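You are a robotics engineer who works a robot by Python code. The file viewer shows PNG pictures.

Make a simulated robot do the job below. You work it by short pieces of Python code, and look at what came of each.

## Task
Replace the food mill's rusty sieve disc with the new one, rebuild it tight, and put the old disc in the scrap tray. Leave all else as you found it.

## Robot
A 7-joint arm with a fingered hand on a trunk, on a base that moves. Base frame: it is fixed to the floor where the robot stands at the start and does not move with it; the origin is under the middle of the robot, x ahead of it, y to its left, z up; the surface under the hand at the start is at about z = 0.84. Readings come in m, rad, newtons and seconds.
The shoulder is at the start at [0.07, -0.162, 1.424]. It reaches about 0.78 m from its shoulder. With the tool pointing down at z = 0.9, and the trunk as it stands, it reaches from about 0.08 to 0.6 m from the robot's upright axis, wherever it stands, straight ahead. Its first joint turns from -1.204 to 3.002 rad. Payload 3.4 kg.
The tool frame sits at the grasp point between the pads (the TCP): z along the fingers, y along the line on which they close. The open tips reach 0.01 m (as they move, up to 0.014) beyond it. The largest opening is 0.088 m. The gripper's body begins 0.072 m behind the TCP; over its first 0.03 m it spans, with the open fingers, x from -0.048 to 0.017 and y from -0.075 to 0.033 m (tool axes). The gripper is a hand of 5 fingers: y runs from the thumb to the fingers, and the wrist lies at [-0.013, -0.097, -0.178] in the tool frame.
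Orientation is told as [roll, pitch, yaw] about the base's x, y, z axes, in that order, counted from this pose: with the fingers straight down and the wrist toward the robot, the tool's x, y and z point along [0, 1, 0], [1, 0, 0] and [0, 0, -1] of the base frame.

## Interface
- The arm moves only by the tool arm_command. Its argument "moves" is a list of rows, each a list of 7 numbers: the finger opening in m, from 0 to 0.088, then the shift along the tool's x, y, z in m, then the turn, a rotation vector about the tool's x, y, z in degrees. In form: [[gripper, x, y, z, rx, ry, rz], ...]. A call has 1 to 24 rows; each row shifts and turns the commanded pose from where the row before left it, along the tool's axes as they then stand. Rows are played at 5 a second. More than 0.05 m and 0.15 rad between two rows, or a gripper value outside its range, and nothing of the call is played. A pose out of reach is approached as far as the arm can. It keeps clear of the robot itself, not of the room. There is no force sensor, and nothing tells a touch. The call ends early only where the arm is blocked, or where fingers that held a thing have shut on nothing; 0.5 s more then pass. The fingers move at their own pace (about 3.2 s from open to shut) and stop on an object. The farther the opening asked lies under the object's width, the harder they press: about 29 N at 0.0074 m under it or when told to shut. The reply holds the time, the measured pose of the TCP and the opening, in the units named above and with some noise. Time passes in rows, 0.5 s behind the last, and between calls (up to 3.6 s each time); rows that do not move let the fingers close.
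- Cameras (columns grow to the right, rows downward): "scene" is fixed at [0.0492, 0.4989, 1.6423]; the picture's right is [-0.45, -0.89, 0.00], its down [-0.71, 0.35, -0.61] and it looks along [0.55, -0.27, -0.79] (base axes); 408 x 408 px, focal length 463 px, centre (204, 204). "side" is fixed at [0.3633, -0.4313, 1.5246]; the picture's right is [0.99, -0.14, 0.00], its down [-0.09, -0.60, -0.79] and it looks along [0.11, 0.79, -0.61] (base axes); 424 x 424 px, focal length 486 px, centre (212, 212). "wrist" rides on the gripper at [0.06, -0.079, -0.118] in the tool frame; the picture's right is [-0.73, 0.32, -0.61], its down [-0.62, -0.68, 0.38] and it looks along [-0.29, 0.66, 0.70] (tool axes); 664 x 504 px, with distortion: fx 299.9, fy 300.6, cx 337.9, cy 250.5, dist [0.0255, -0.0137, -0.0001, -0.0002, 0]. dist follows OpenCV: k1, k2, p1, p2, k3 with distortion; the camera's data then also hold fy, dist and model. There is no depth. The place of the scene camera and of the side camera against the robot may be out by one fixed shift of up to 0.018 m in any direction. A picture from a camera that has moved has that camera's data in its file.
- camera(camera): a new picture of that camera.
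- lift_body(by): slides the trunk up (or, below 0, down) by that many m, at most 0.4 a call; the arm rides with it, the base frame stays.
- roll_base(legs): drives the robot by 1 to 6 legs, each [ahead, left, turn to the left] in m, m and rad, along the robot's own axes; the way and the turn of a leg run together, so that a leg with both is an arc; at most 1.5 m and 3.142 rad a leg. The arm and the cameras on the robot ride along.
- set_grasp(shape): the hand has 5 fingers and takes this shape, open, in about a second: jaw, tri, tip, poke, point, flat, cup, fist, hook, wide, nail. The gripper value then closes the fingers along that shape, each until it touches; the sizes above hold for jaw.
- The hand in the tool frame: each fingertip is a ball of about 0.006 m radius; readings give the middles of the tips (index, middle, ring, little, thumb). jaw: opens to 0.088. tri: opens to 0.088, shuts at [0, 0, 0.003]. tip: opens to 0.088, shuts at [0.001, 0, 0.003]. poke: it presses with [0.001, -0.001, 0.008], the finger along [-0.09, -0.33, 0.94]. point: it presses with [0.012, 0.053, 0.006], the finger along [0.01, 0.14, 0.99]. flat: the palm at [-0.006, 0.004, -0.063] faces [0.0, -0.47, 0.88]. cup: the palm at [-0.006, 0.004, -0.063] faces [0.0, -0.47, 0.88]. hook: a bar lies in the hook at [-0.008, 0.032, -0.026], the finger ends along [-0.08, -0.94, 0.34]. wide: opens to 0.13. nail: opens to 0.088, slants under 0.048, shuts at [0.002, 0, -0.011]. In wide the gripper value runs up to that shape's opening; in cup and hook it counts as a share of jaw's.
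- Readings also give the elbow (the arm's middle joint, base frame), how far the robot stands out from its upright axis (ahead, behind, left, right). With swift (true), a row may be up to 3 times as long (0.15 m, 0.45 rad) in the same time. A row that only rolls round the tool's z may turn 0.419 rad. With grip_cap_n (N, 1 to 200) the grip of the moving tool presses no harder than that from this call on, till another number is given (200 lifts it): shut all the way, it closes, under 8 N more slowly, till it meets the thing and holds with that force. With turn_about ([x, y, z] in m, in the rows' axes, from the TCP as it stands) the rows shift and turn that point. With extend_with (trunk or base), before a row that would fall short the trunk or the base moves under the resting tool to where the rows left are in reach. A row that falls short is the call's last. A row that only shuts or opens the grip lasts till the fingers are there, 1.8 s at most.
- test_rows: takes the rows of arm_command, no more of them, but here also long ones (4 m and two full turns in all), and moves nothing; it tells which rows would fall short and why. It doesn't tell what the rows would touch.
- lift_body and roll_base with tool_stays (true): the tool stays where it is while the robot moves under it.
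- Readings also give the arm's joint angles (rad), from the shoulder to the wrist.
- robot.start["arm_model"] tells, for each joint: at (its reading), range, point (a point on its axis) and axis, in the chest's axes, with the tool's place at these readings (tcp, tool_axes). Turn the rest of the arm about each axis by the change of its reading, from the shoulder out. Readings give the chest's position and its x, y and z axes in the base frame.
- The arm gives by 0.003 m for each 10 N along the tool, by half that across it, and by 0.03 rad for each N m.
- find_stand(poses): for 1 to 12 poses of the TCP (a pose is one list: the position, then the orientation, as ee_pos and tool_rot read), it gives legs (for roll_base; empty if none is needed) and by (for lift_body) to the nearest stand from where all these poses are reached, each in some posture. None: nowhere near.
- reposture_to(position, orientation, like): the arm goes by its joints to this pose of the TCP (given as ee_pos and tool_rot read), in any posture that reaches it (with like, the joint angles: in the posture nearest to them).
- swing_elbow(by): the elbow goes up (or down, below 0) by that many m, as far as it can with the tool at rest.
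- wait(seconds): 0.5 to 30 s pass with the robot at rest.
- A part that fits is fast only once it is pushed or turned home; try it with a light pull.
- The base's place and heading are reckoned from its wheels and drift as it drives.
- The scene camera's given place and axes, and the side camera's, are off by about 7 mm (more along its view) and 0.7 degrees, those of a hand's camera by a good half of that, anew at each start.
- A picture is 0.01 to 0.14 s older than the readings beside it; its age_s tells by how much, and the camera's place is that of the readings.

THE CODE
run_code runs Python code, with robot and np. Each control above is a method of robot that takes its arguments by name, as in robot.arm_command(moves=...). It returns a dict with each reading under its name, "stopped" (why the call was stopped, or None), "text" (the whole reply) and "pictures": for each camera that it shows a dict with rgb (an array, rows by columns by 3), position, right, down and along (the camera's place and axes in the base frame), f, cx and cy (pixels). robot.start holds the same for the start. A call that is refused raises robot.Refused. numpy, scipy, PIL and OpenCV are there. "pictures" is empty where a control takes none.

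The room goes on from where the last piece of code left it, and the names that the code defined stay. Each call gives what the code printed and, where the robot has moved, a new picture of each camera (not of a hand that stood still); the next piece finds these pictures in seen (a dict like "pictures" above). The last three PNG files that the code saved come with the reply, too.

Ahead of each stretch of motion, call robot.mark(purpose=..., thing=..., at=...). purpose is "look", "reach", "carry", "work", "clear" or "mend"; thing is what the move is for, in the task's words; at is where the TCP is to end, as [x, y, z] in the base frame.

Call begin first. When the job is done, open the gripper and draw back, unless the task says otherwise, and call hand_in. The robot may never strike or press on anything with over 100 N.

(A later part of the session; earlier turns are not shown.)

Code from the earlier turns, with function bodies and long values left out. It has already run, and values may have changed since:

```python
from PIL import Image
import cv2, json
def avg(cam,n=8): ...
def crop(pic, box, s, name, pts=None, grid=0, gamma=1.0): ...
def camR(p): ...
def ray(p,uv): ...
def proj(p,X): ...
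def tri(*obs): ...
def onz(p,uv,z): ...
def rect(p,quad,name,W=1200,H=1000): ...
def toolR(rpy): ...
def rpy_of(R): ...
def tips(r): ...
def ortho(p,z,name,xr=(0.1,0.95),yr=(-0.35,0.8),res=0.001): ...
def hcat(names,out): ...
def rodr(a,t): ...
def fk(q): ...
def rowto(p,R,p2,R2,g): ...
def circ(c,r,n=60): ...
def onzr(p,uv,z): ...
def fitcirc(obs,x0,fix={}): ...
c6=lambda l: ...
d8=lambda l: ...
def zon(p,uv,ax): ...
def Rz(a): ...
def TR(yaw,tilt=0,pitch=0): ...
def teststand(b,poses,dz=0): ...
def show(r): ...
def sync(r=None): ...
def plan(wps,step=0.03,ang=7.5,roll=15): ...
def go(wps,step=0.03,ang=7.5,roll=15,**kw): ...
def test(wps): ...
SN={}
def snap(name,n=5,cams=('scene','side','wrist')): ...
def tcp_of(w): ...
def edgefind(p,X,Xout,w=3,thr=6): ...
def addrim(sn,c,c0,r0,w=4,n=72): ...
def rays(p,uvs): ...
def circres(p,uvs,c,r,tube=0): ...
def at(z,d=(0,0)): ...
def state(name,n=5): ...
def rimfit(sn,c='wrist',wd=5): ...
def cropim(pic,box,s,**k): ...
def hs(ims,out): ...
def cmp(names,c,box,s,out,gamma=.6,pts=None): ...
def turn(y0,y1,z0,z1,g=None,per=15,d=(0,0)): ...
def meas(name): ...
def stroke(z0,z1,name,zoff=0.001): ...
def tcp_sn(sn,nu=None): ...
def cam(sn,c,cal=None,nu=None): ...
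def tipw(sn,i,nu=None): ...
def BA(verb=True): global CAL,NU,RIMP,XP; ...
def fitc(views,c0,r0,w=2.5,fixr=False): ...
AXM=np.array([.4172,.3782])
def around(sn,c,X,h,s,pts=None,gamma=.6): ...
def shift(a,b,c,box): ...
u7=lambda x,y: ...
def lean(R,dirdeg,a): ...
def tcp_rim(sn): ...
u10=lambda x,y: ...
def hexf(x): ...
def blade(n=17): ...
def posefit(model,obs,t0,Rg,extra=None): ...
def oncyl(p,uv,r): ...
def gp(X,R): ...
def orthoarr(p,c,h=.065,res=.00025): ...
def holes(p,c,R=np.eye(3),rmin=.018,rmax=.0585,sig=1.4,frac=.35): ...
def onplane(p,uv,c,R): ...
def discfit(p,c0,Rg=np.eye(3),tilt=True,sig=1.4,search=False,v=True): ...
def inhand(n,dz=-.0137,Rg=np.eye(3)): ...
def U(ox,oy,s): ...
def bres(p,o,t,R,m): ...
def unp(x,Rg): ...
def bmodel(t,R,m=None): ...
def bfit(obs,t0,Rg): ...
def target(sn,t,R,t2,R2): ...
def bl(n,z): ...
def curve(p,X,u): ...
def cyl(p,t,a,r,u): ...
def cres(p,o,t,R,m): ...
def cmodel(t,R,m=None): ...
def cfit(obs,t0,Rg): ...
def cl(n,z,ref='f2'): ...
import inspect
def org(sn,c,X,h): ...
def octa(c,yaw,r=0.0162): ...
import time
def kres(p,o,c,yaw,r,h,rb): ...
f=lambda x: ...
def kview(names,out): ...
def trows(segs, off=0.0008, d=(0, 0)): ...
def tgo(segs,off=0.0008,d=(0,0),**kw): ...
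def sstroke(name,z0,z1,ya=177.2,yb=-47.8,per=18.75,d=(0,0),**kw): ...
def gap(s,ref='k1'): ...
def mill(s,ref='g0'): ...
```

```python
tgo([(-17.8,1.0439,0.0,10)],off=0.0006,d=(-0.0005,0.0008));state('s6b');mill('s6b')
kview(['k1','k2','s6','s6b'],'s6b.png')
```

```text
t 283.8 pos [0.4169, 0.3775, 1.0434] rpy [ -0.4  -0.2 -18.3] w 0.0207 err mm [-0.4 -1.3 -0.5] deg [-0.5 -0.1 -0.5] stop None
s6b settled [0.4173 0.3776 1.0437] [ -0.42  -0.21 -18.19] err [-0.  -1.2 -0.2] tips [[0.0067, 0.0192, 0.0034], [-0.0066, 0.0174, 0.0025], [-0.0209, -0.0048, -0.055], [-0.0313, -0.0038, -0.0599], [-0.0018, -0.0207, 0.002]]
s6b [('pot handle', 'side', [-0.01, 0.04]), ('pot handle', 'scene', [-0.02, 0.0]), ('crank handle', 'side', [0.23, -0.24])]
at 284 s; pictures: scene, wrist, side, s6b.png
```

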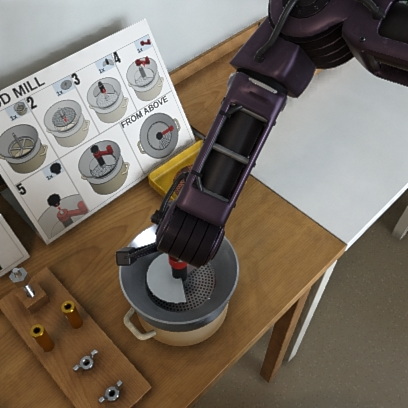

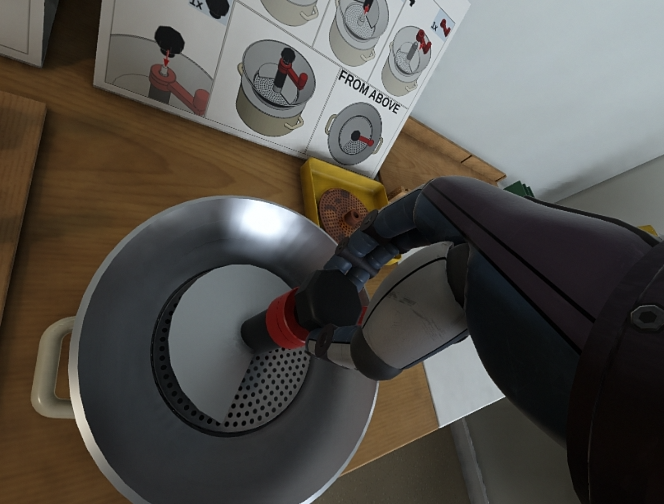

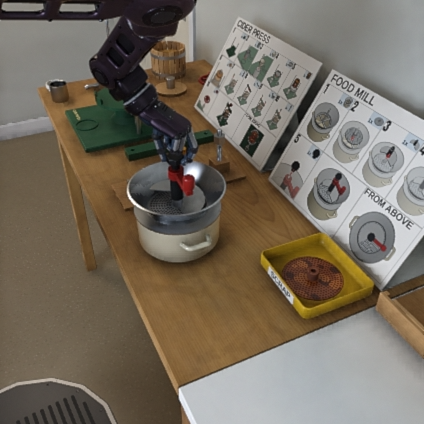

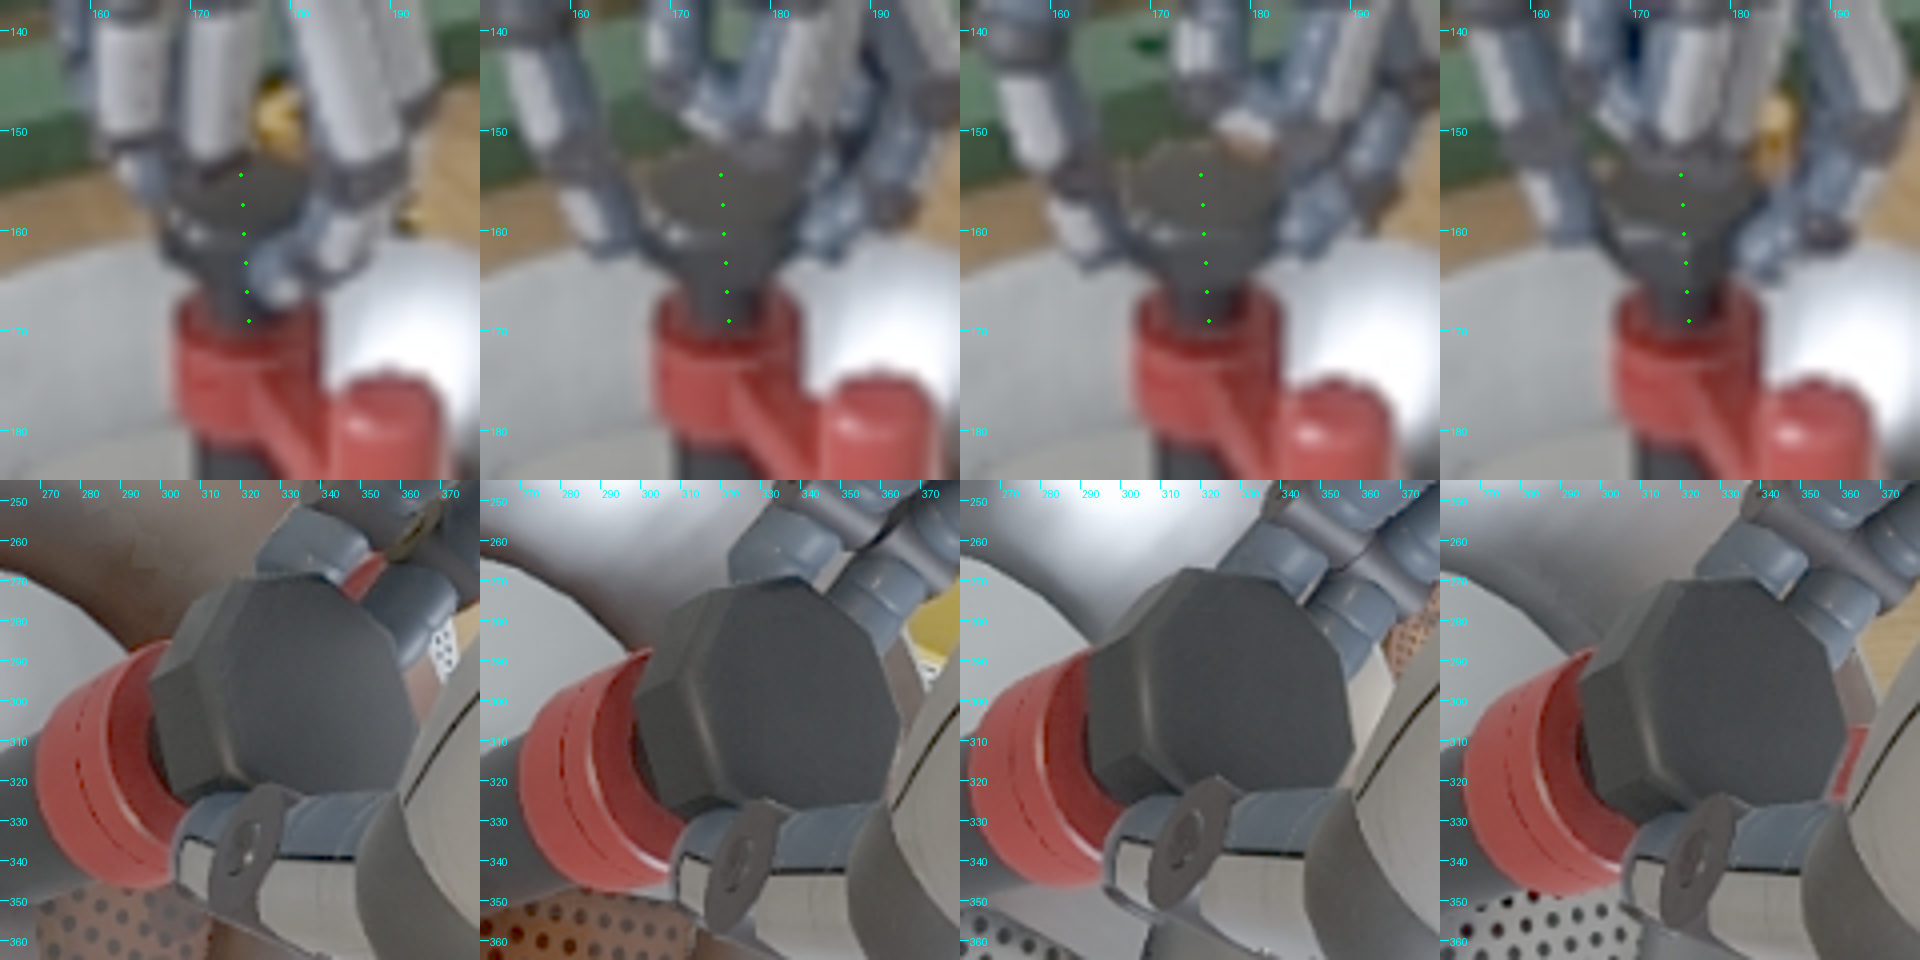

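```python
def rect(sn,z=1.0455,h=0.026,n=400,lines=None):
    g=np.linspace(-h,h,n);X,Y=np.meshgrid(g,-g)
    P=np.stack([AXM[0]+X.ravel(),AXM[1]+Y.ravel(),np.full(n*n,z)],1)
    u=proj(cam(sn,'wrist'),P)-0.5
    a=cv2.remap(np.float32(SN[sn]['wrist']['rgb']),np.float32(u[:,0].reshape(n,n)),np.float32(u[:,1].reshape(n,n)),cv2.INTER_CUBIC)
    return 255*(a.clip(0,255)/255)**.45,X,Y
def kyaw(sn):
    a,X,Y=rect(sn);b=cv2.GaussianBlur(a,(0,0),2)
    gx=cv2.Sobel(b,cv2.CV_32F,1,0);gy=-cv2.Sobel(b,cv2.CV_32F,0,1)
    hy=np.degrees(rpy_of(tcp_sn(sn)[1]))[2]
    from scipy.ndimage import map_coordinates as mc
    best=(-1,)
    n=a.shape[0];sc=(n-1)/0.052
    for yaw in np.arange(hy-22.5,hy+22.5,0.5):
        pts=[];nn=[]
        for k in(-2,-1,0,1):
            an=np.radians(yaw+45*k);nv=np.array([np.cos(an),np.sin(an)]);tv=np.array([-nv[1],nv[0]])
            for s_ in np.linspace(-.0055,.0055,15):pts.append(0.016*nv+s_*tv);nn.append(nv)
        pts=np.array(pts);nn=np.array(nn)
        off=np.arange(-.004,.004,.0001)
        Q=pts[None]+off[:,None,None]*nn[None]
        ij=[(0.026-Q[...,1])*sc,(Q[...,0]+0.026)*sc]
        v=sum(np.abs(mc(gx[...,c],ij,order=1)*nn[:,0]+mc(gy[...,c],ij,order=1)*nn[:,1]) for c in range(3))
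        v=np.sqrt(v).reshape(len(off),4,15).sum(2).max(0).sum()
        if v>best[0]:best=(v,yaw)
    print(sn,'hand %.1f knob-hand %.1f knob mod45 %.1f'%(hy,best[1]-hy,(best[1]+22.5)%45-22.5));return a
ims=[Image.fromarray(kyaw(s).astype(np.uint8)) for s in('k0','k1','k2','s5','s6c','s6','s6b')]
hs(ims[1:2]+ims[3:],'r.png');time.sleep(2)
```

```text
k0 hand -47.9 knob-hand -2.5 knob mod45 -5.4
k1 hand -47.7 knob-hand -2.5 knob mod45 -5.2
k2 hand -2.7 knob-hand 3.0 knob mod45 0.3
s5 hand -47.9 knob-hand -4.5 knob mod45 -7.4
s6c hand 177.0 knob-hand -6.0 knob mod45 -9.0
s6 hand 11.6 knob-hand -10.5 knob mod45 1.1
s6b hand -18.2 knob-hand -4.0 knob mod45 -22.2
at 284 s; pictures: r.png
```

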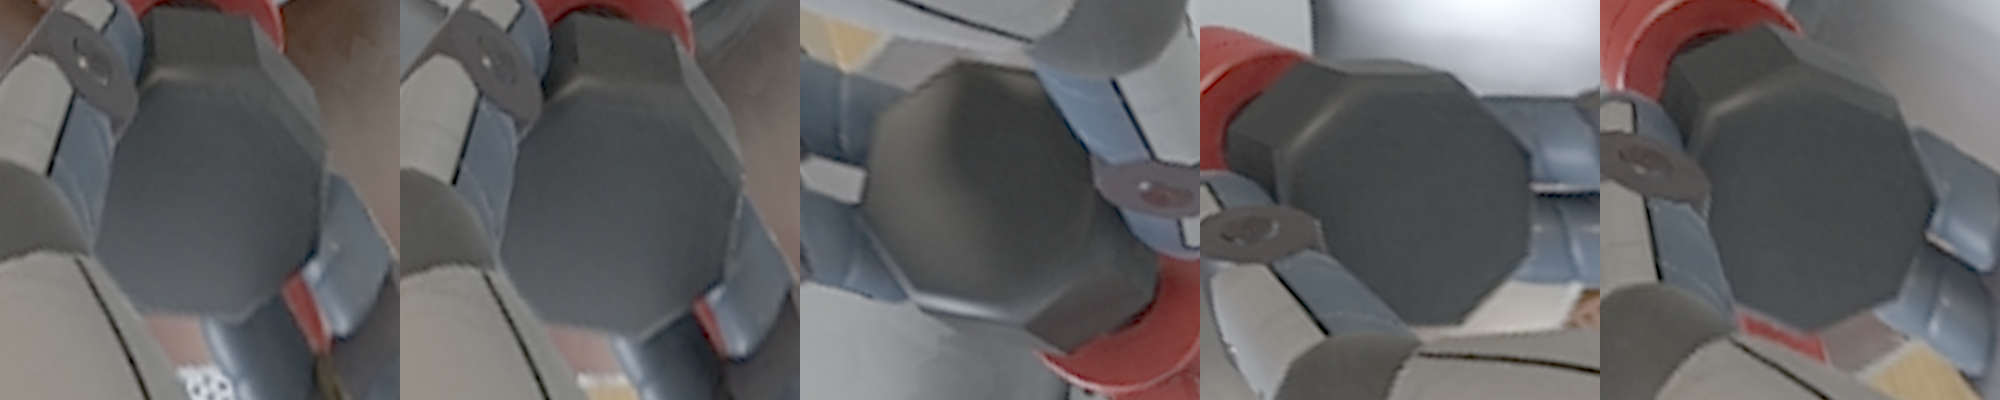

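```python
tgo([(-47.8,1.0438,0.0,10)],off=0.0006,d=(-0.0005,0.0006));state('s6d');mill('s6d');kyaw('s6d');gap('s6d')
kview(['k1','k6','s6b','s6d'],'s6d.png')
```

```text
t 285.0 pos [0.4165, 0.3767, 1.0433] rpy [ -0.1  -0.5 -48.1] w 0.0207 err mm [-0.6 -1.7 -0.5] deg [-0.4 -0.2 -0.3] stop None
s6d settled [0.4162 0.3771 1.0441] [ -0.17  -0.38 -48.24] err [-0.9 -1.3  0.3] tips [[0.0067, 0.0192, 0.0034], [-0.0072, 0.0168, 0.0031], [-0.0209, -0.0048, -0.055], [-0.0313, -0.0038, -0.0599], [-0.0018, -0.0207, 0.002]]
s6d [('pot handle', 'side', [-0.02, 0.07]), ('pot handle', 'scene', [-0.04, 0.02]), ('crank handle', 'side', [0.18, -0.21])]
s6d hand -48.2 knob-hand -3.5 knob mod45 -6.7
s6d knob [-3.63 -0.07] hub [-3.22  1.85] rel [-0.41 -1.92] side [ 0.06 -0.2 ]
at 285 s; pictures: scene, wrist, side, s6d.png
```

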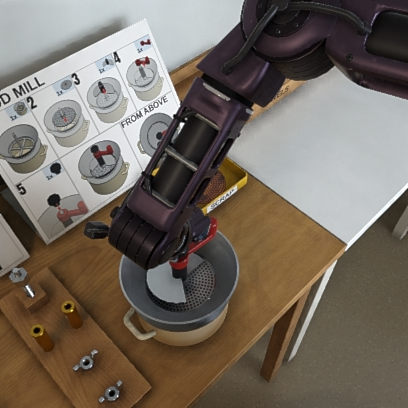

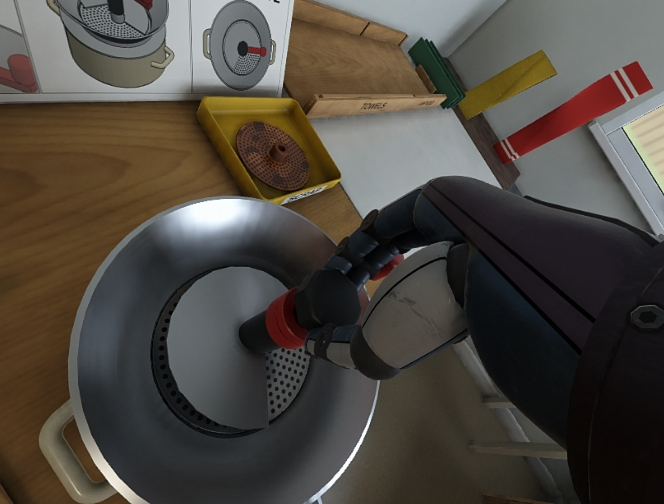

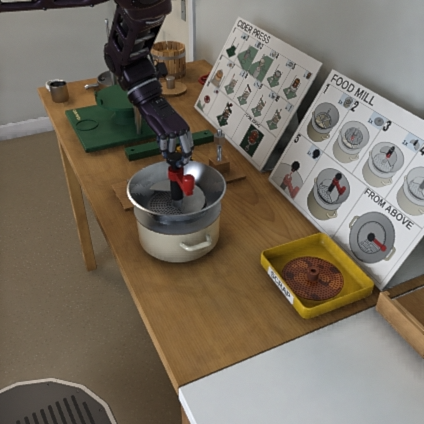

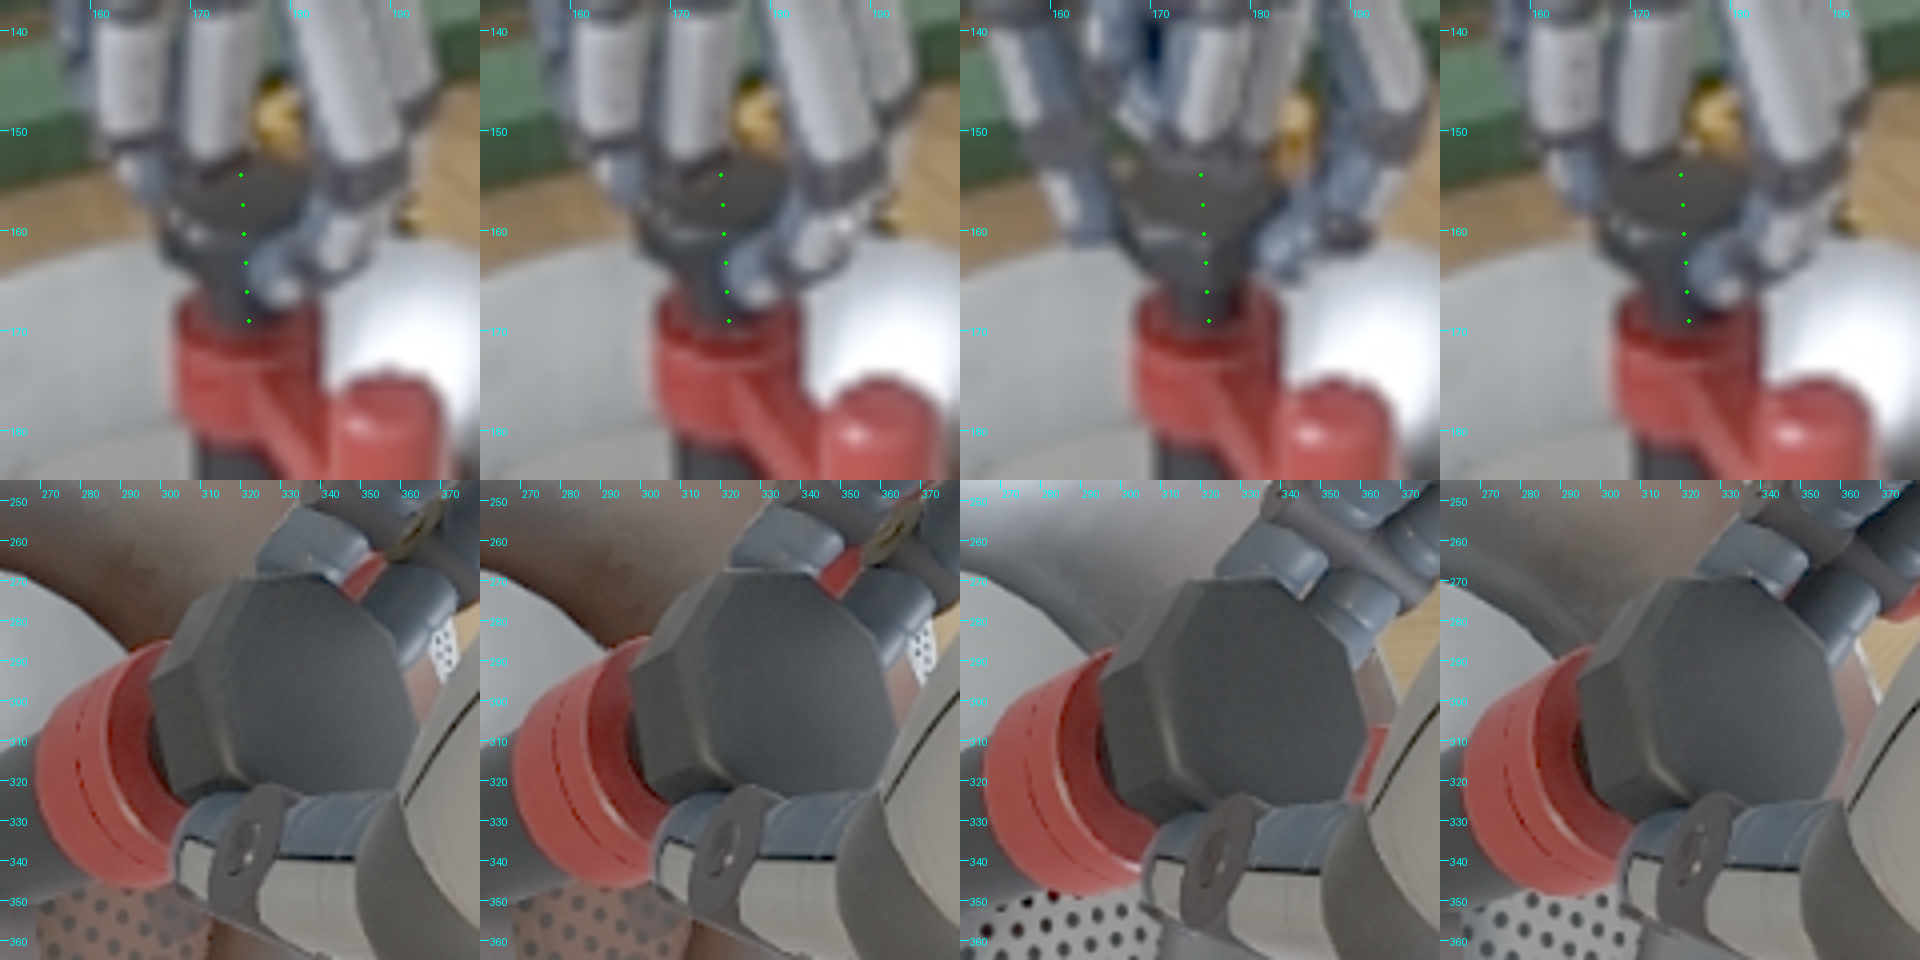

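```python
sstroke('s7',1.0440,1.0438,ya=175,yb=100,per=12.5,d=(-0.0006,-0.001))
mill('s7');kyaw('s7c');kyaw('s7')
kview(['k4','k3','s7c','s7'],'s7.png')
```

```text
t 290.1 pos [0.4161, 0.3816, 1.0441] rpy [ 3.00e-01 -1.00e-01  1.75e+02] w 0.0259 err mm [0.1 4.3 0.1] deg [-0.3  0.1 -0. ] stop None
s7c settled [0.4181 0.3817 1.0433] [ 3.1000e-01 -4.0000e-02  1.7501e+02] err [ 2.1  4.5 -0.7] tips [[0.0072, 0.0197, 0.0028], [-0.008, 0.0183, 0.0035], [-0.0212, -0.0058, -0.0505], [-0.0299, -0.0074, -0.0567], [0.0005, -0.02, 0.0017]]
t 291.8 pos [0.4181, 0.379, 1.0429] rpy [ 0.2  0.1 99.9] w 0.0226 err mm [ 1.6  1.2 -0.9] deg [-0.1  0.2 -0.1] stop None
s7 settled [0.419  0.3778 1.0443] [ 0.28  0.29 99.8 ] err [ 2.5 -0.   0.5] tips [[0.0089, 0.0177, 0.003], [-0.008, 0.0183, 0.0035], [-0.0211, -0.0041, -0.0555], [-0.0312, -0.0042, -0.0589], [-0.0044, -0.02, 0.0027]]
s7 [('pot handle', 'side', [0.01, 0.08]), ('pot handle', 'scene', [-0.05, 0.0]), ('crank handle', 'side', [-0.41, 0.35])]
s7c hand 175.0 knob-hand -1.0 knob mod45 -6.0
s7 hand 99.8 knob-hand 6.5 knob mod45 16.3
at 292 s; pictures: scene, wrist, side, s7.png
```

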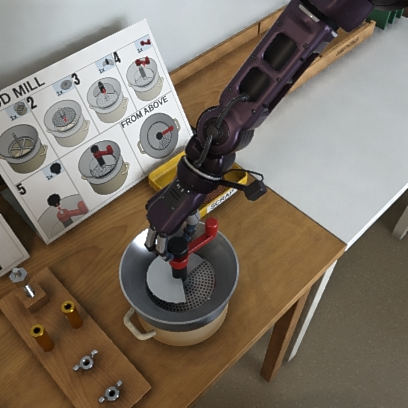

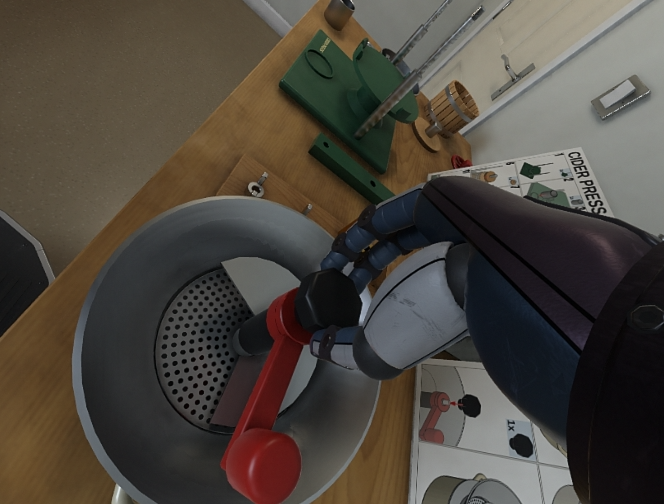

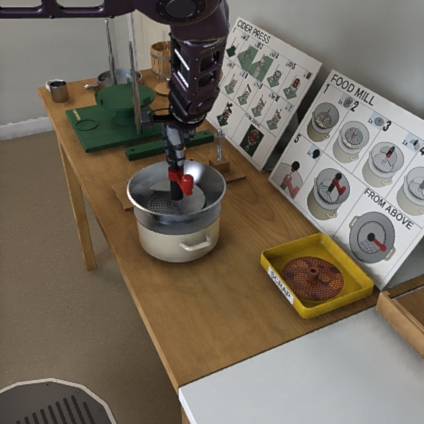

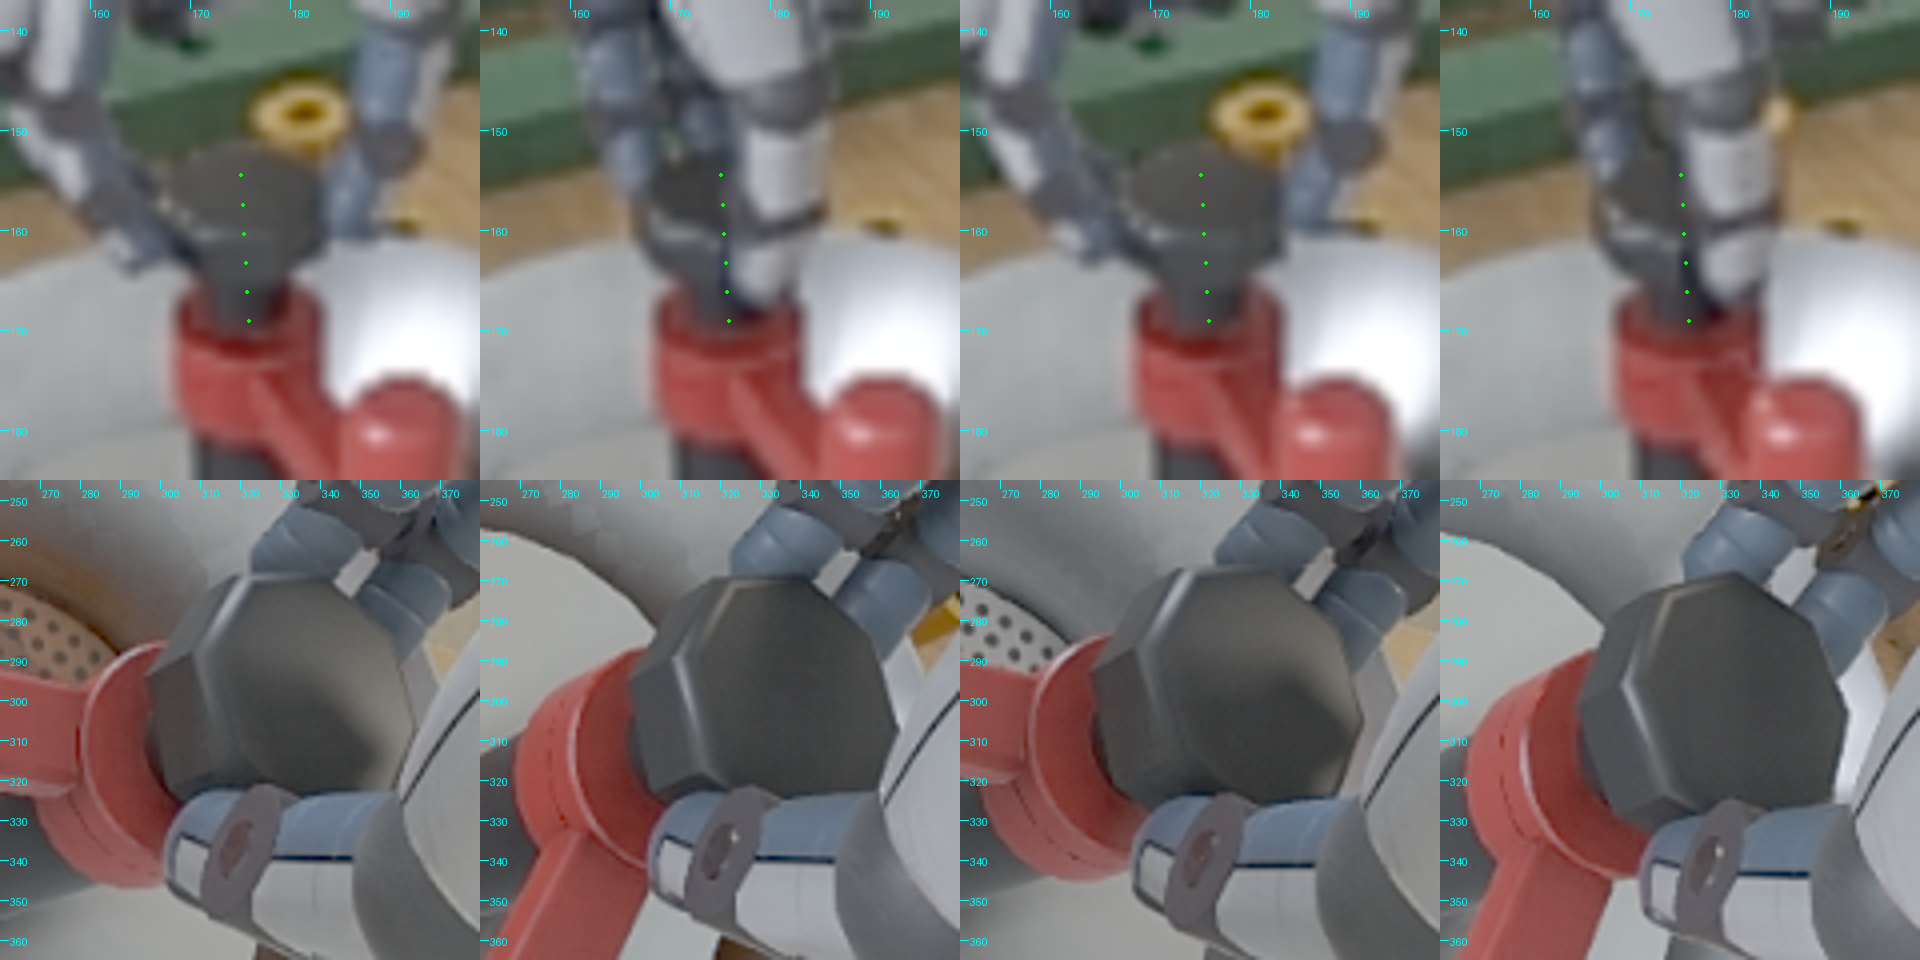

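```python
tgo([(80,1.0437,0.0,6.7)],off=0.0006,d=(-0.0008,-0.0006));state('s7b');mill('s7b');kyaw('s7b')
kview(['k1','k3','s7','s7b'],'s7b.png')
```

```text
t 293.0 pos [0.4184, 0.3788, 1.0433] rpy [ 0.   0.1 80. ] w 0.0225 err mm [ 1.9  0.6 -0.4] deg [-0.1  0.   0. ] stop None
s7b settled [0.419  0.3786 1.043 ] [-1.00e-02  3.20e-01  7.99e+01] err [ 2.5  0.4 -0.7] tips [[0.0089, 0.0177, 0.003], [-0.0081, 0.0166, 0.0023], [-0.0211, -0.0041, -0.0555], [-0.0312, -0.0042, -0.0589], [-0.0044, -0.02, 0.0027]]
s7b [('pot handle', 'side', [0.0, 0.06]), ('pot handle', 'scene', [-0.05, 0.01]), ('crank handle', 'side', [-1.12, 0.95])]
s7b hand 79.9 knob-hand 9.5 knob mod45 -0.6
at 293 s; pictures: scene, wrist, side, s7b.png
```

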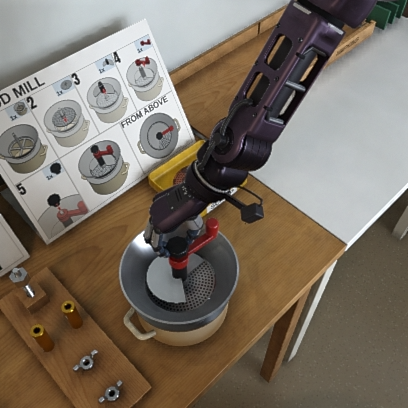

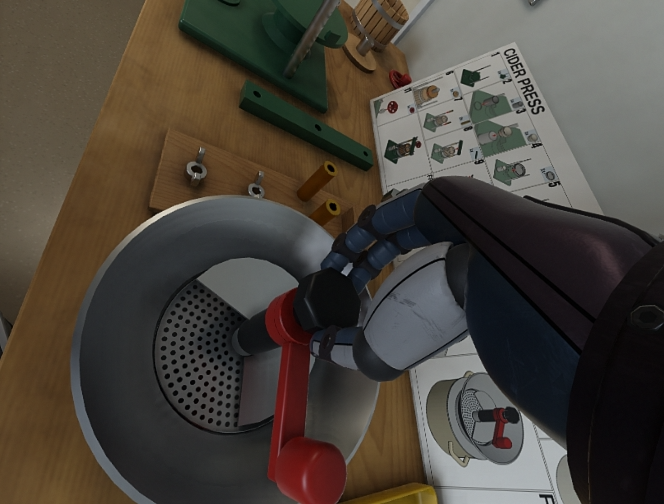

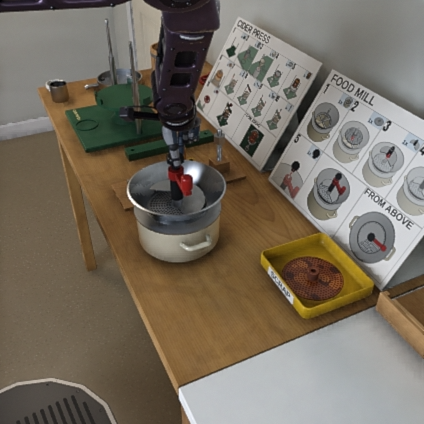

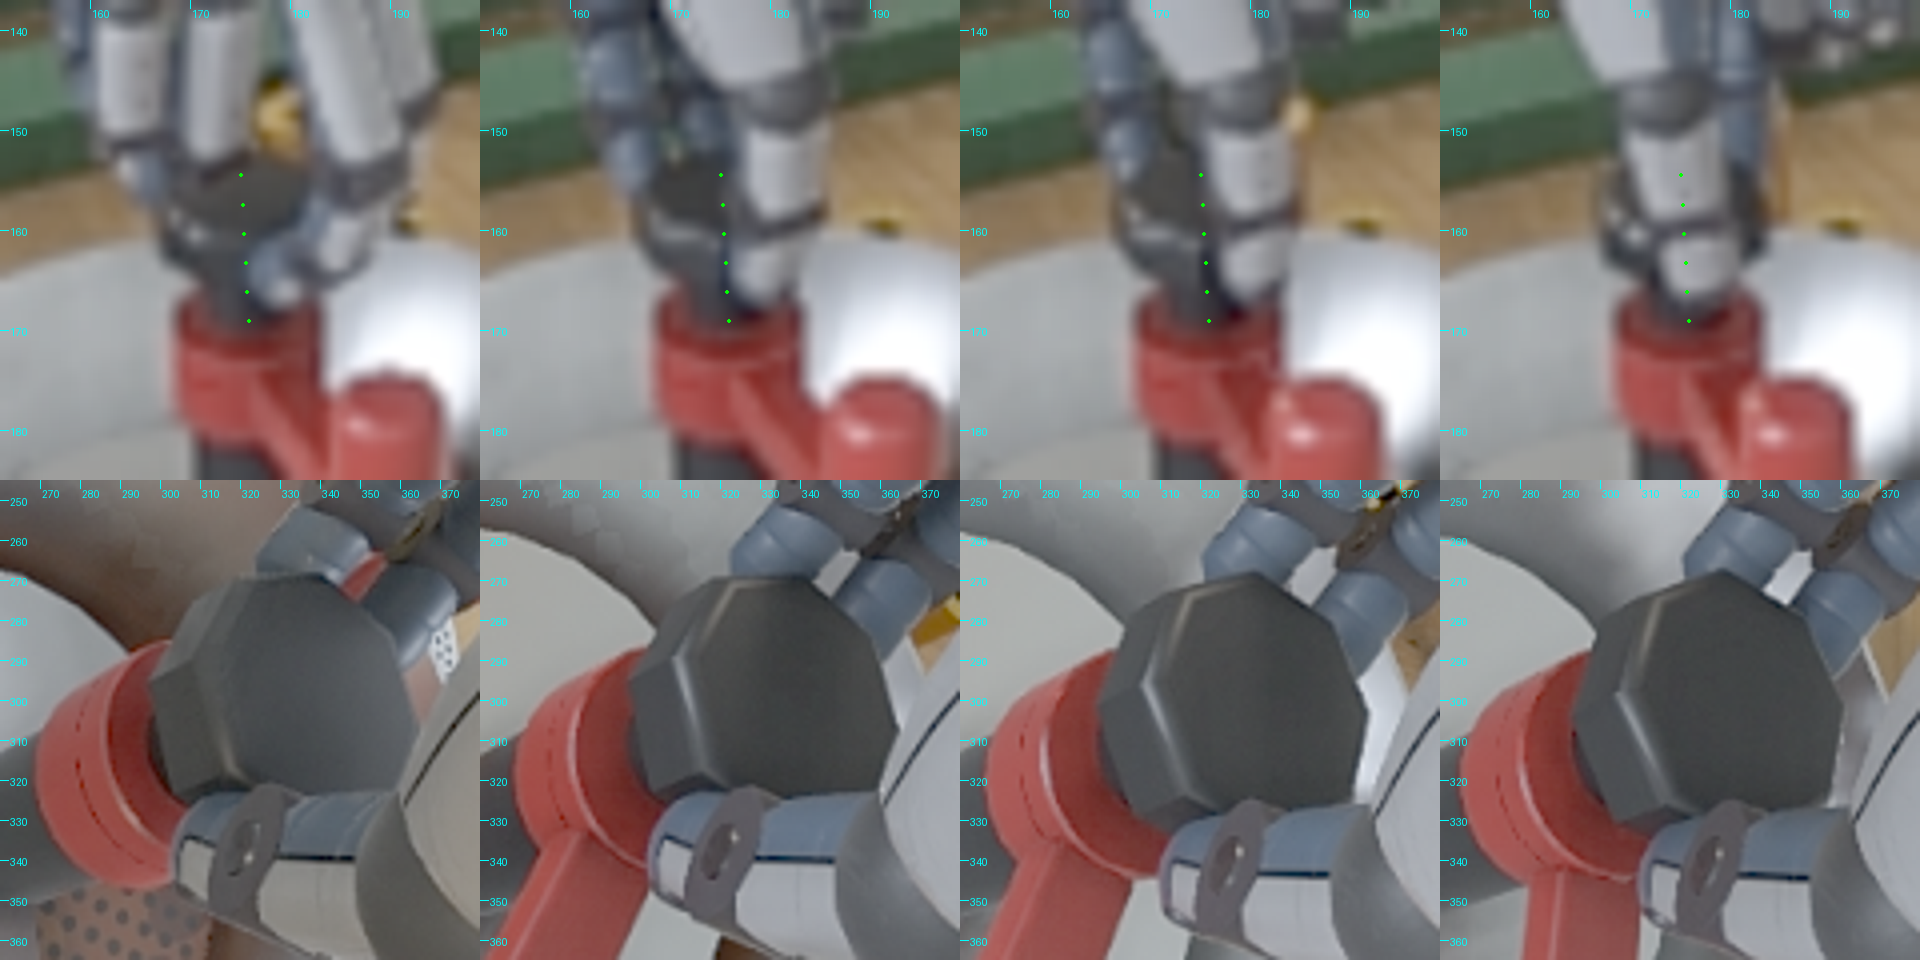

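```python
tgo([(60,1.0436,0.0,6.7)],off=0.0006,d=(-0.0012,-0.0004));state('s7d');mill('s7d');kyaw('s7d')
kview(['k1','s7','s7b','s7d'],'s7d.png')
```

```text
t 294.2 pos [0.4188, 0.3788, 1.0433] rpy [ 0.   0.2 60.4] w 0.0217 err mm [ 2.5  0.5 -0.3] deg [-0.2  0.1  0.4] stop None
s7d settled [0.4202 0.378  1.0439] [-0.08  0.38 60.58] err [ 3.9 -0.3  0.3] tips [[0.0089, 0.0177, 0.003], [-0.0077, 0.016, 0.0016], [-0.0211, -0.0041, -0.0555], [-0.0312, -0.0042, -0.0589], [-0.0074, -0.0192, 0.0009]]
s7d [('pot handle', 'side', [0.02, 0.06]), ('pot handle', 'scene', [-0.03, 0.02]), ('crank handle', 'side', [-1.15, 0.82])]
s7d hand 60.6 knob-hand 22.0 knob mod45 -7.4
at 294 s; pictures: scene, wrist, side, s7d.png
```

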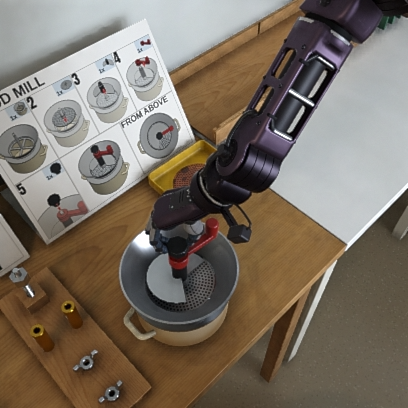

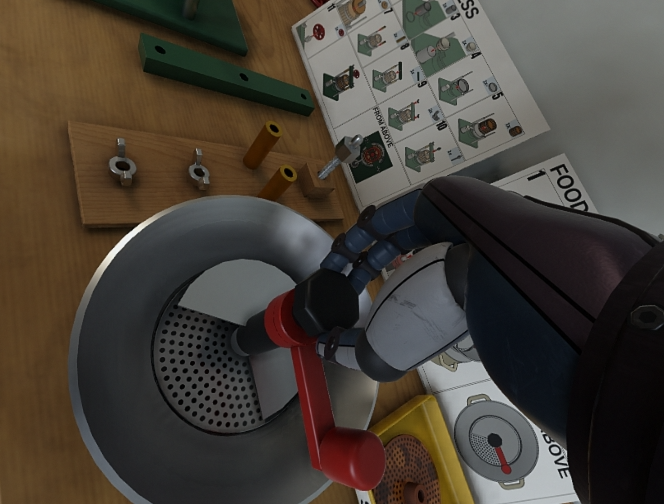

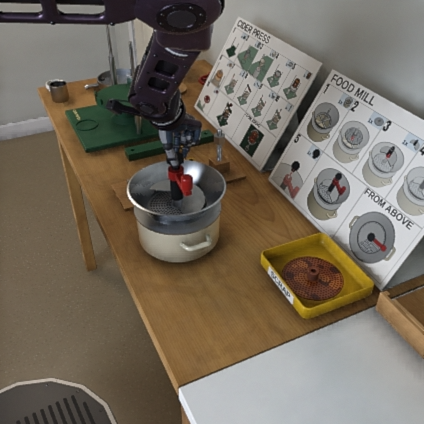

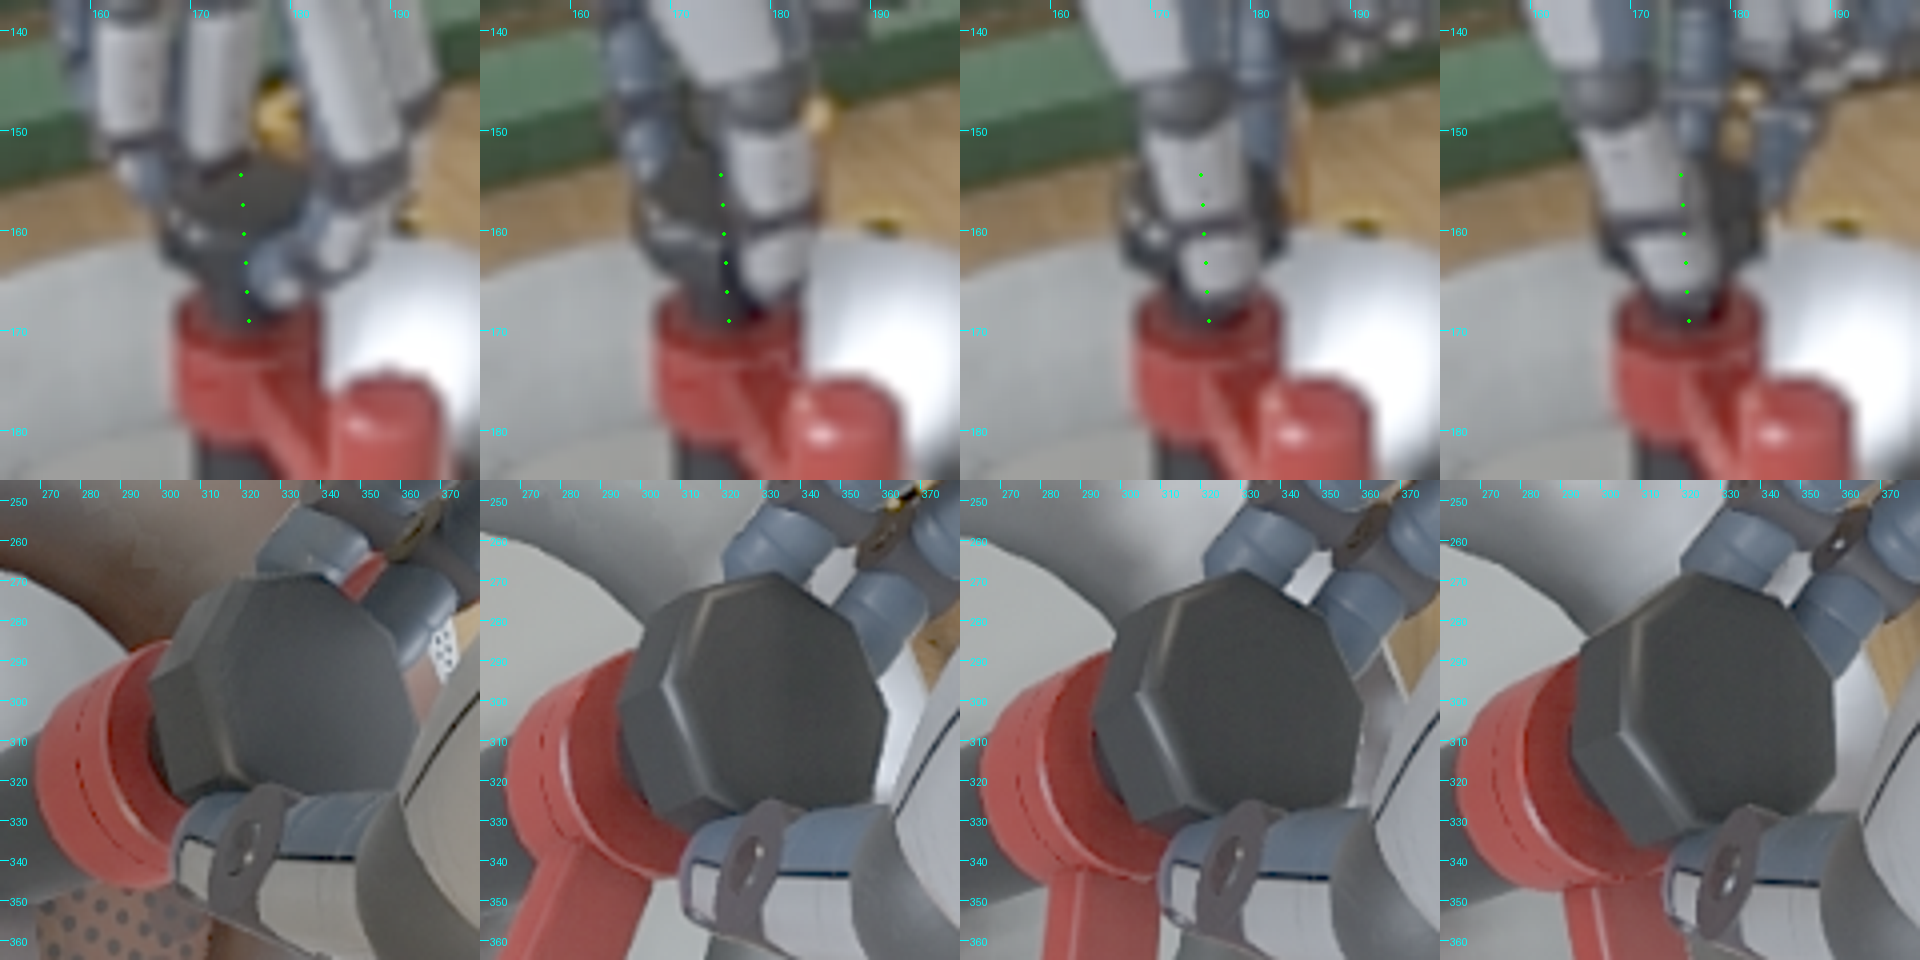

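```python
src=inspect.getsource(kyaw).replace('def kyaw(sn):','def kyaw2(sn,c=0):').replace('np.arange(hy-22.5,hy+22.5,0.5)','np.arange(hy+c-22.5,hy+c+22.5,0.5)').replace('for c in range(3)','for ch in range(3)').replace('gx[...,c]','gx[...,ch]').replace('gy[...,c]','gy[...,ch]')
exec(src);kyaw2('s7d',20)
tgo([(50,1.0436,0.0,5)],off=0.0006,d=(-0.0012,-0.0004));state('s7e');mill('s7e');kyaw2('s7e',28)
kview(['k1','s7b','s7d','s7e'],'s7e.png')
```

```text
s7d hand 60.6 knob-hand 23.5 knob mod45 -5.9
t 295.1 pos [0.4227, 0.3776, 1.0429] rpy [-0.2  0.1 49.8] w 0.0208 err mm [ 6.3 -0.7 -0.7] deg [-0.2 -0.1 -0.2] stop None
s7e settled [0.4236 0.3764 1.043 ] [-3.200e-01  4.000e-02  4.987e+01] err [ 7.3 -1.8 -0.6] tips [[0.007, 0.0179, 0.0029], [-0.0084, 0.0128, 0.0023], [-0.0211, -0.0041, -0.0555], [-0.0312, -0.0042, -0.0589], [-0.0059, -0.0179, 0.001]]
s7e [('pot handle', 'side', [-0.13, -0.34]), ('pot handle', 'scene', [-0.27, 0.27]), ('crank handle', 'side', [-1.43, 0.73])]
s7e hand 49.9 knob-hand 34.0 knob mod45 -6.1
at 295 s; pictures: scene, wrist, side, s7e.png
```

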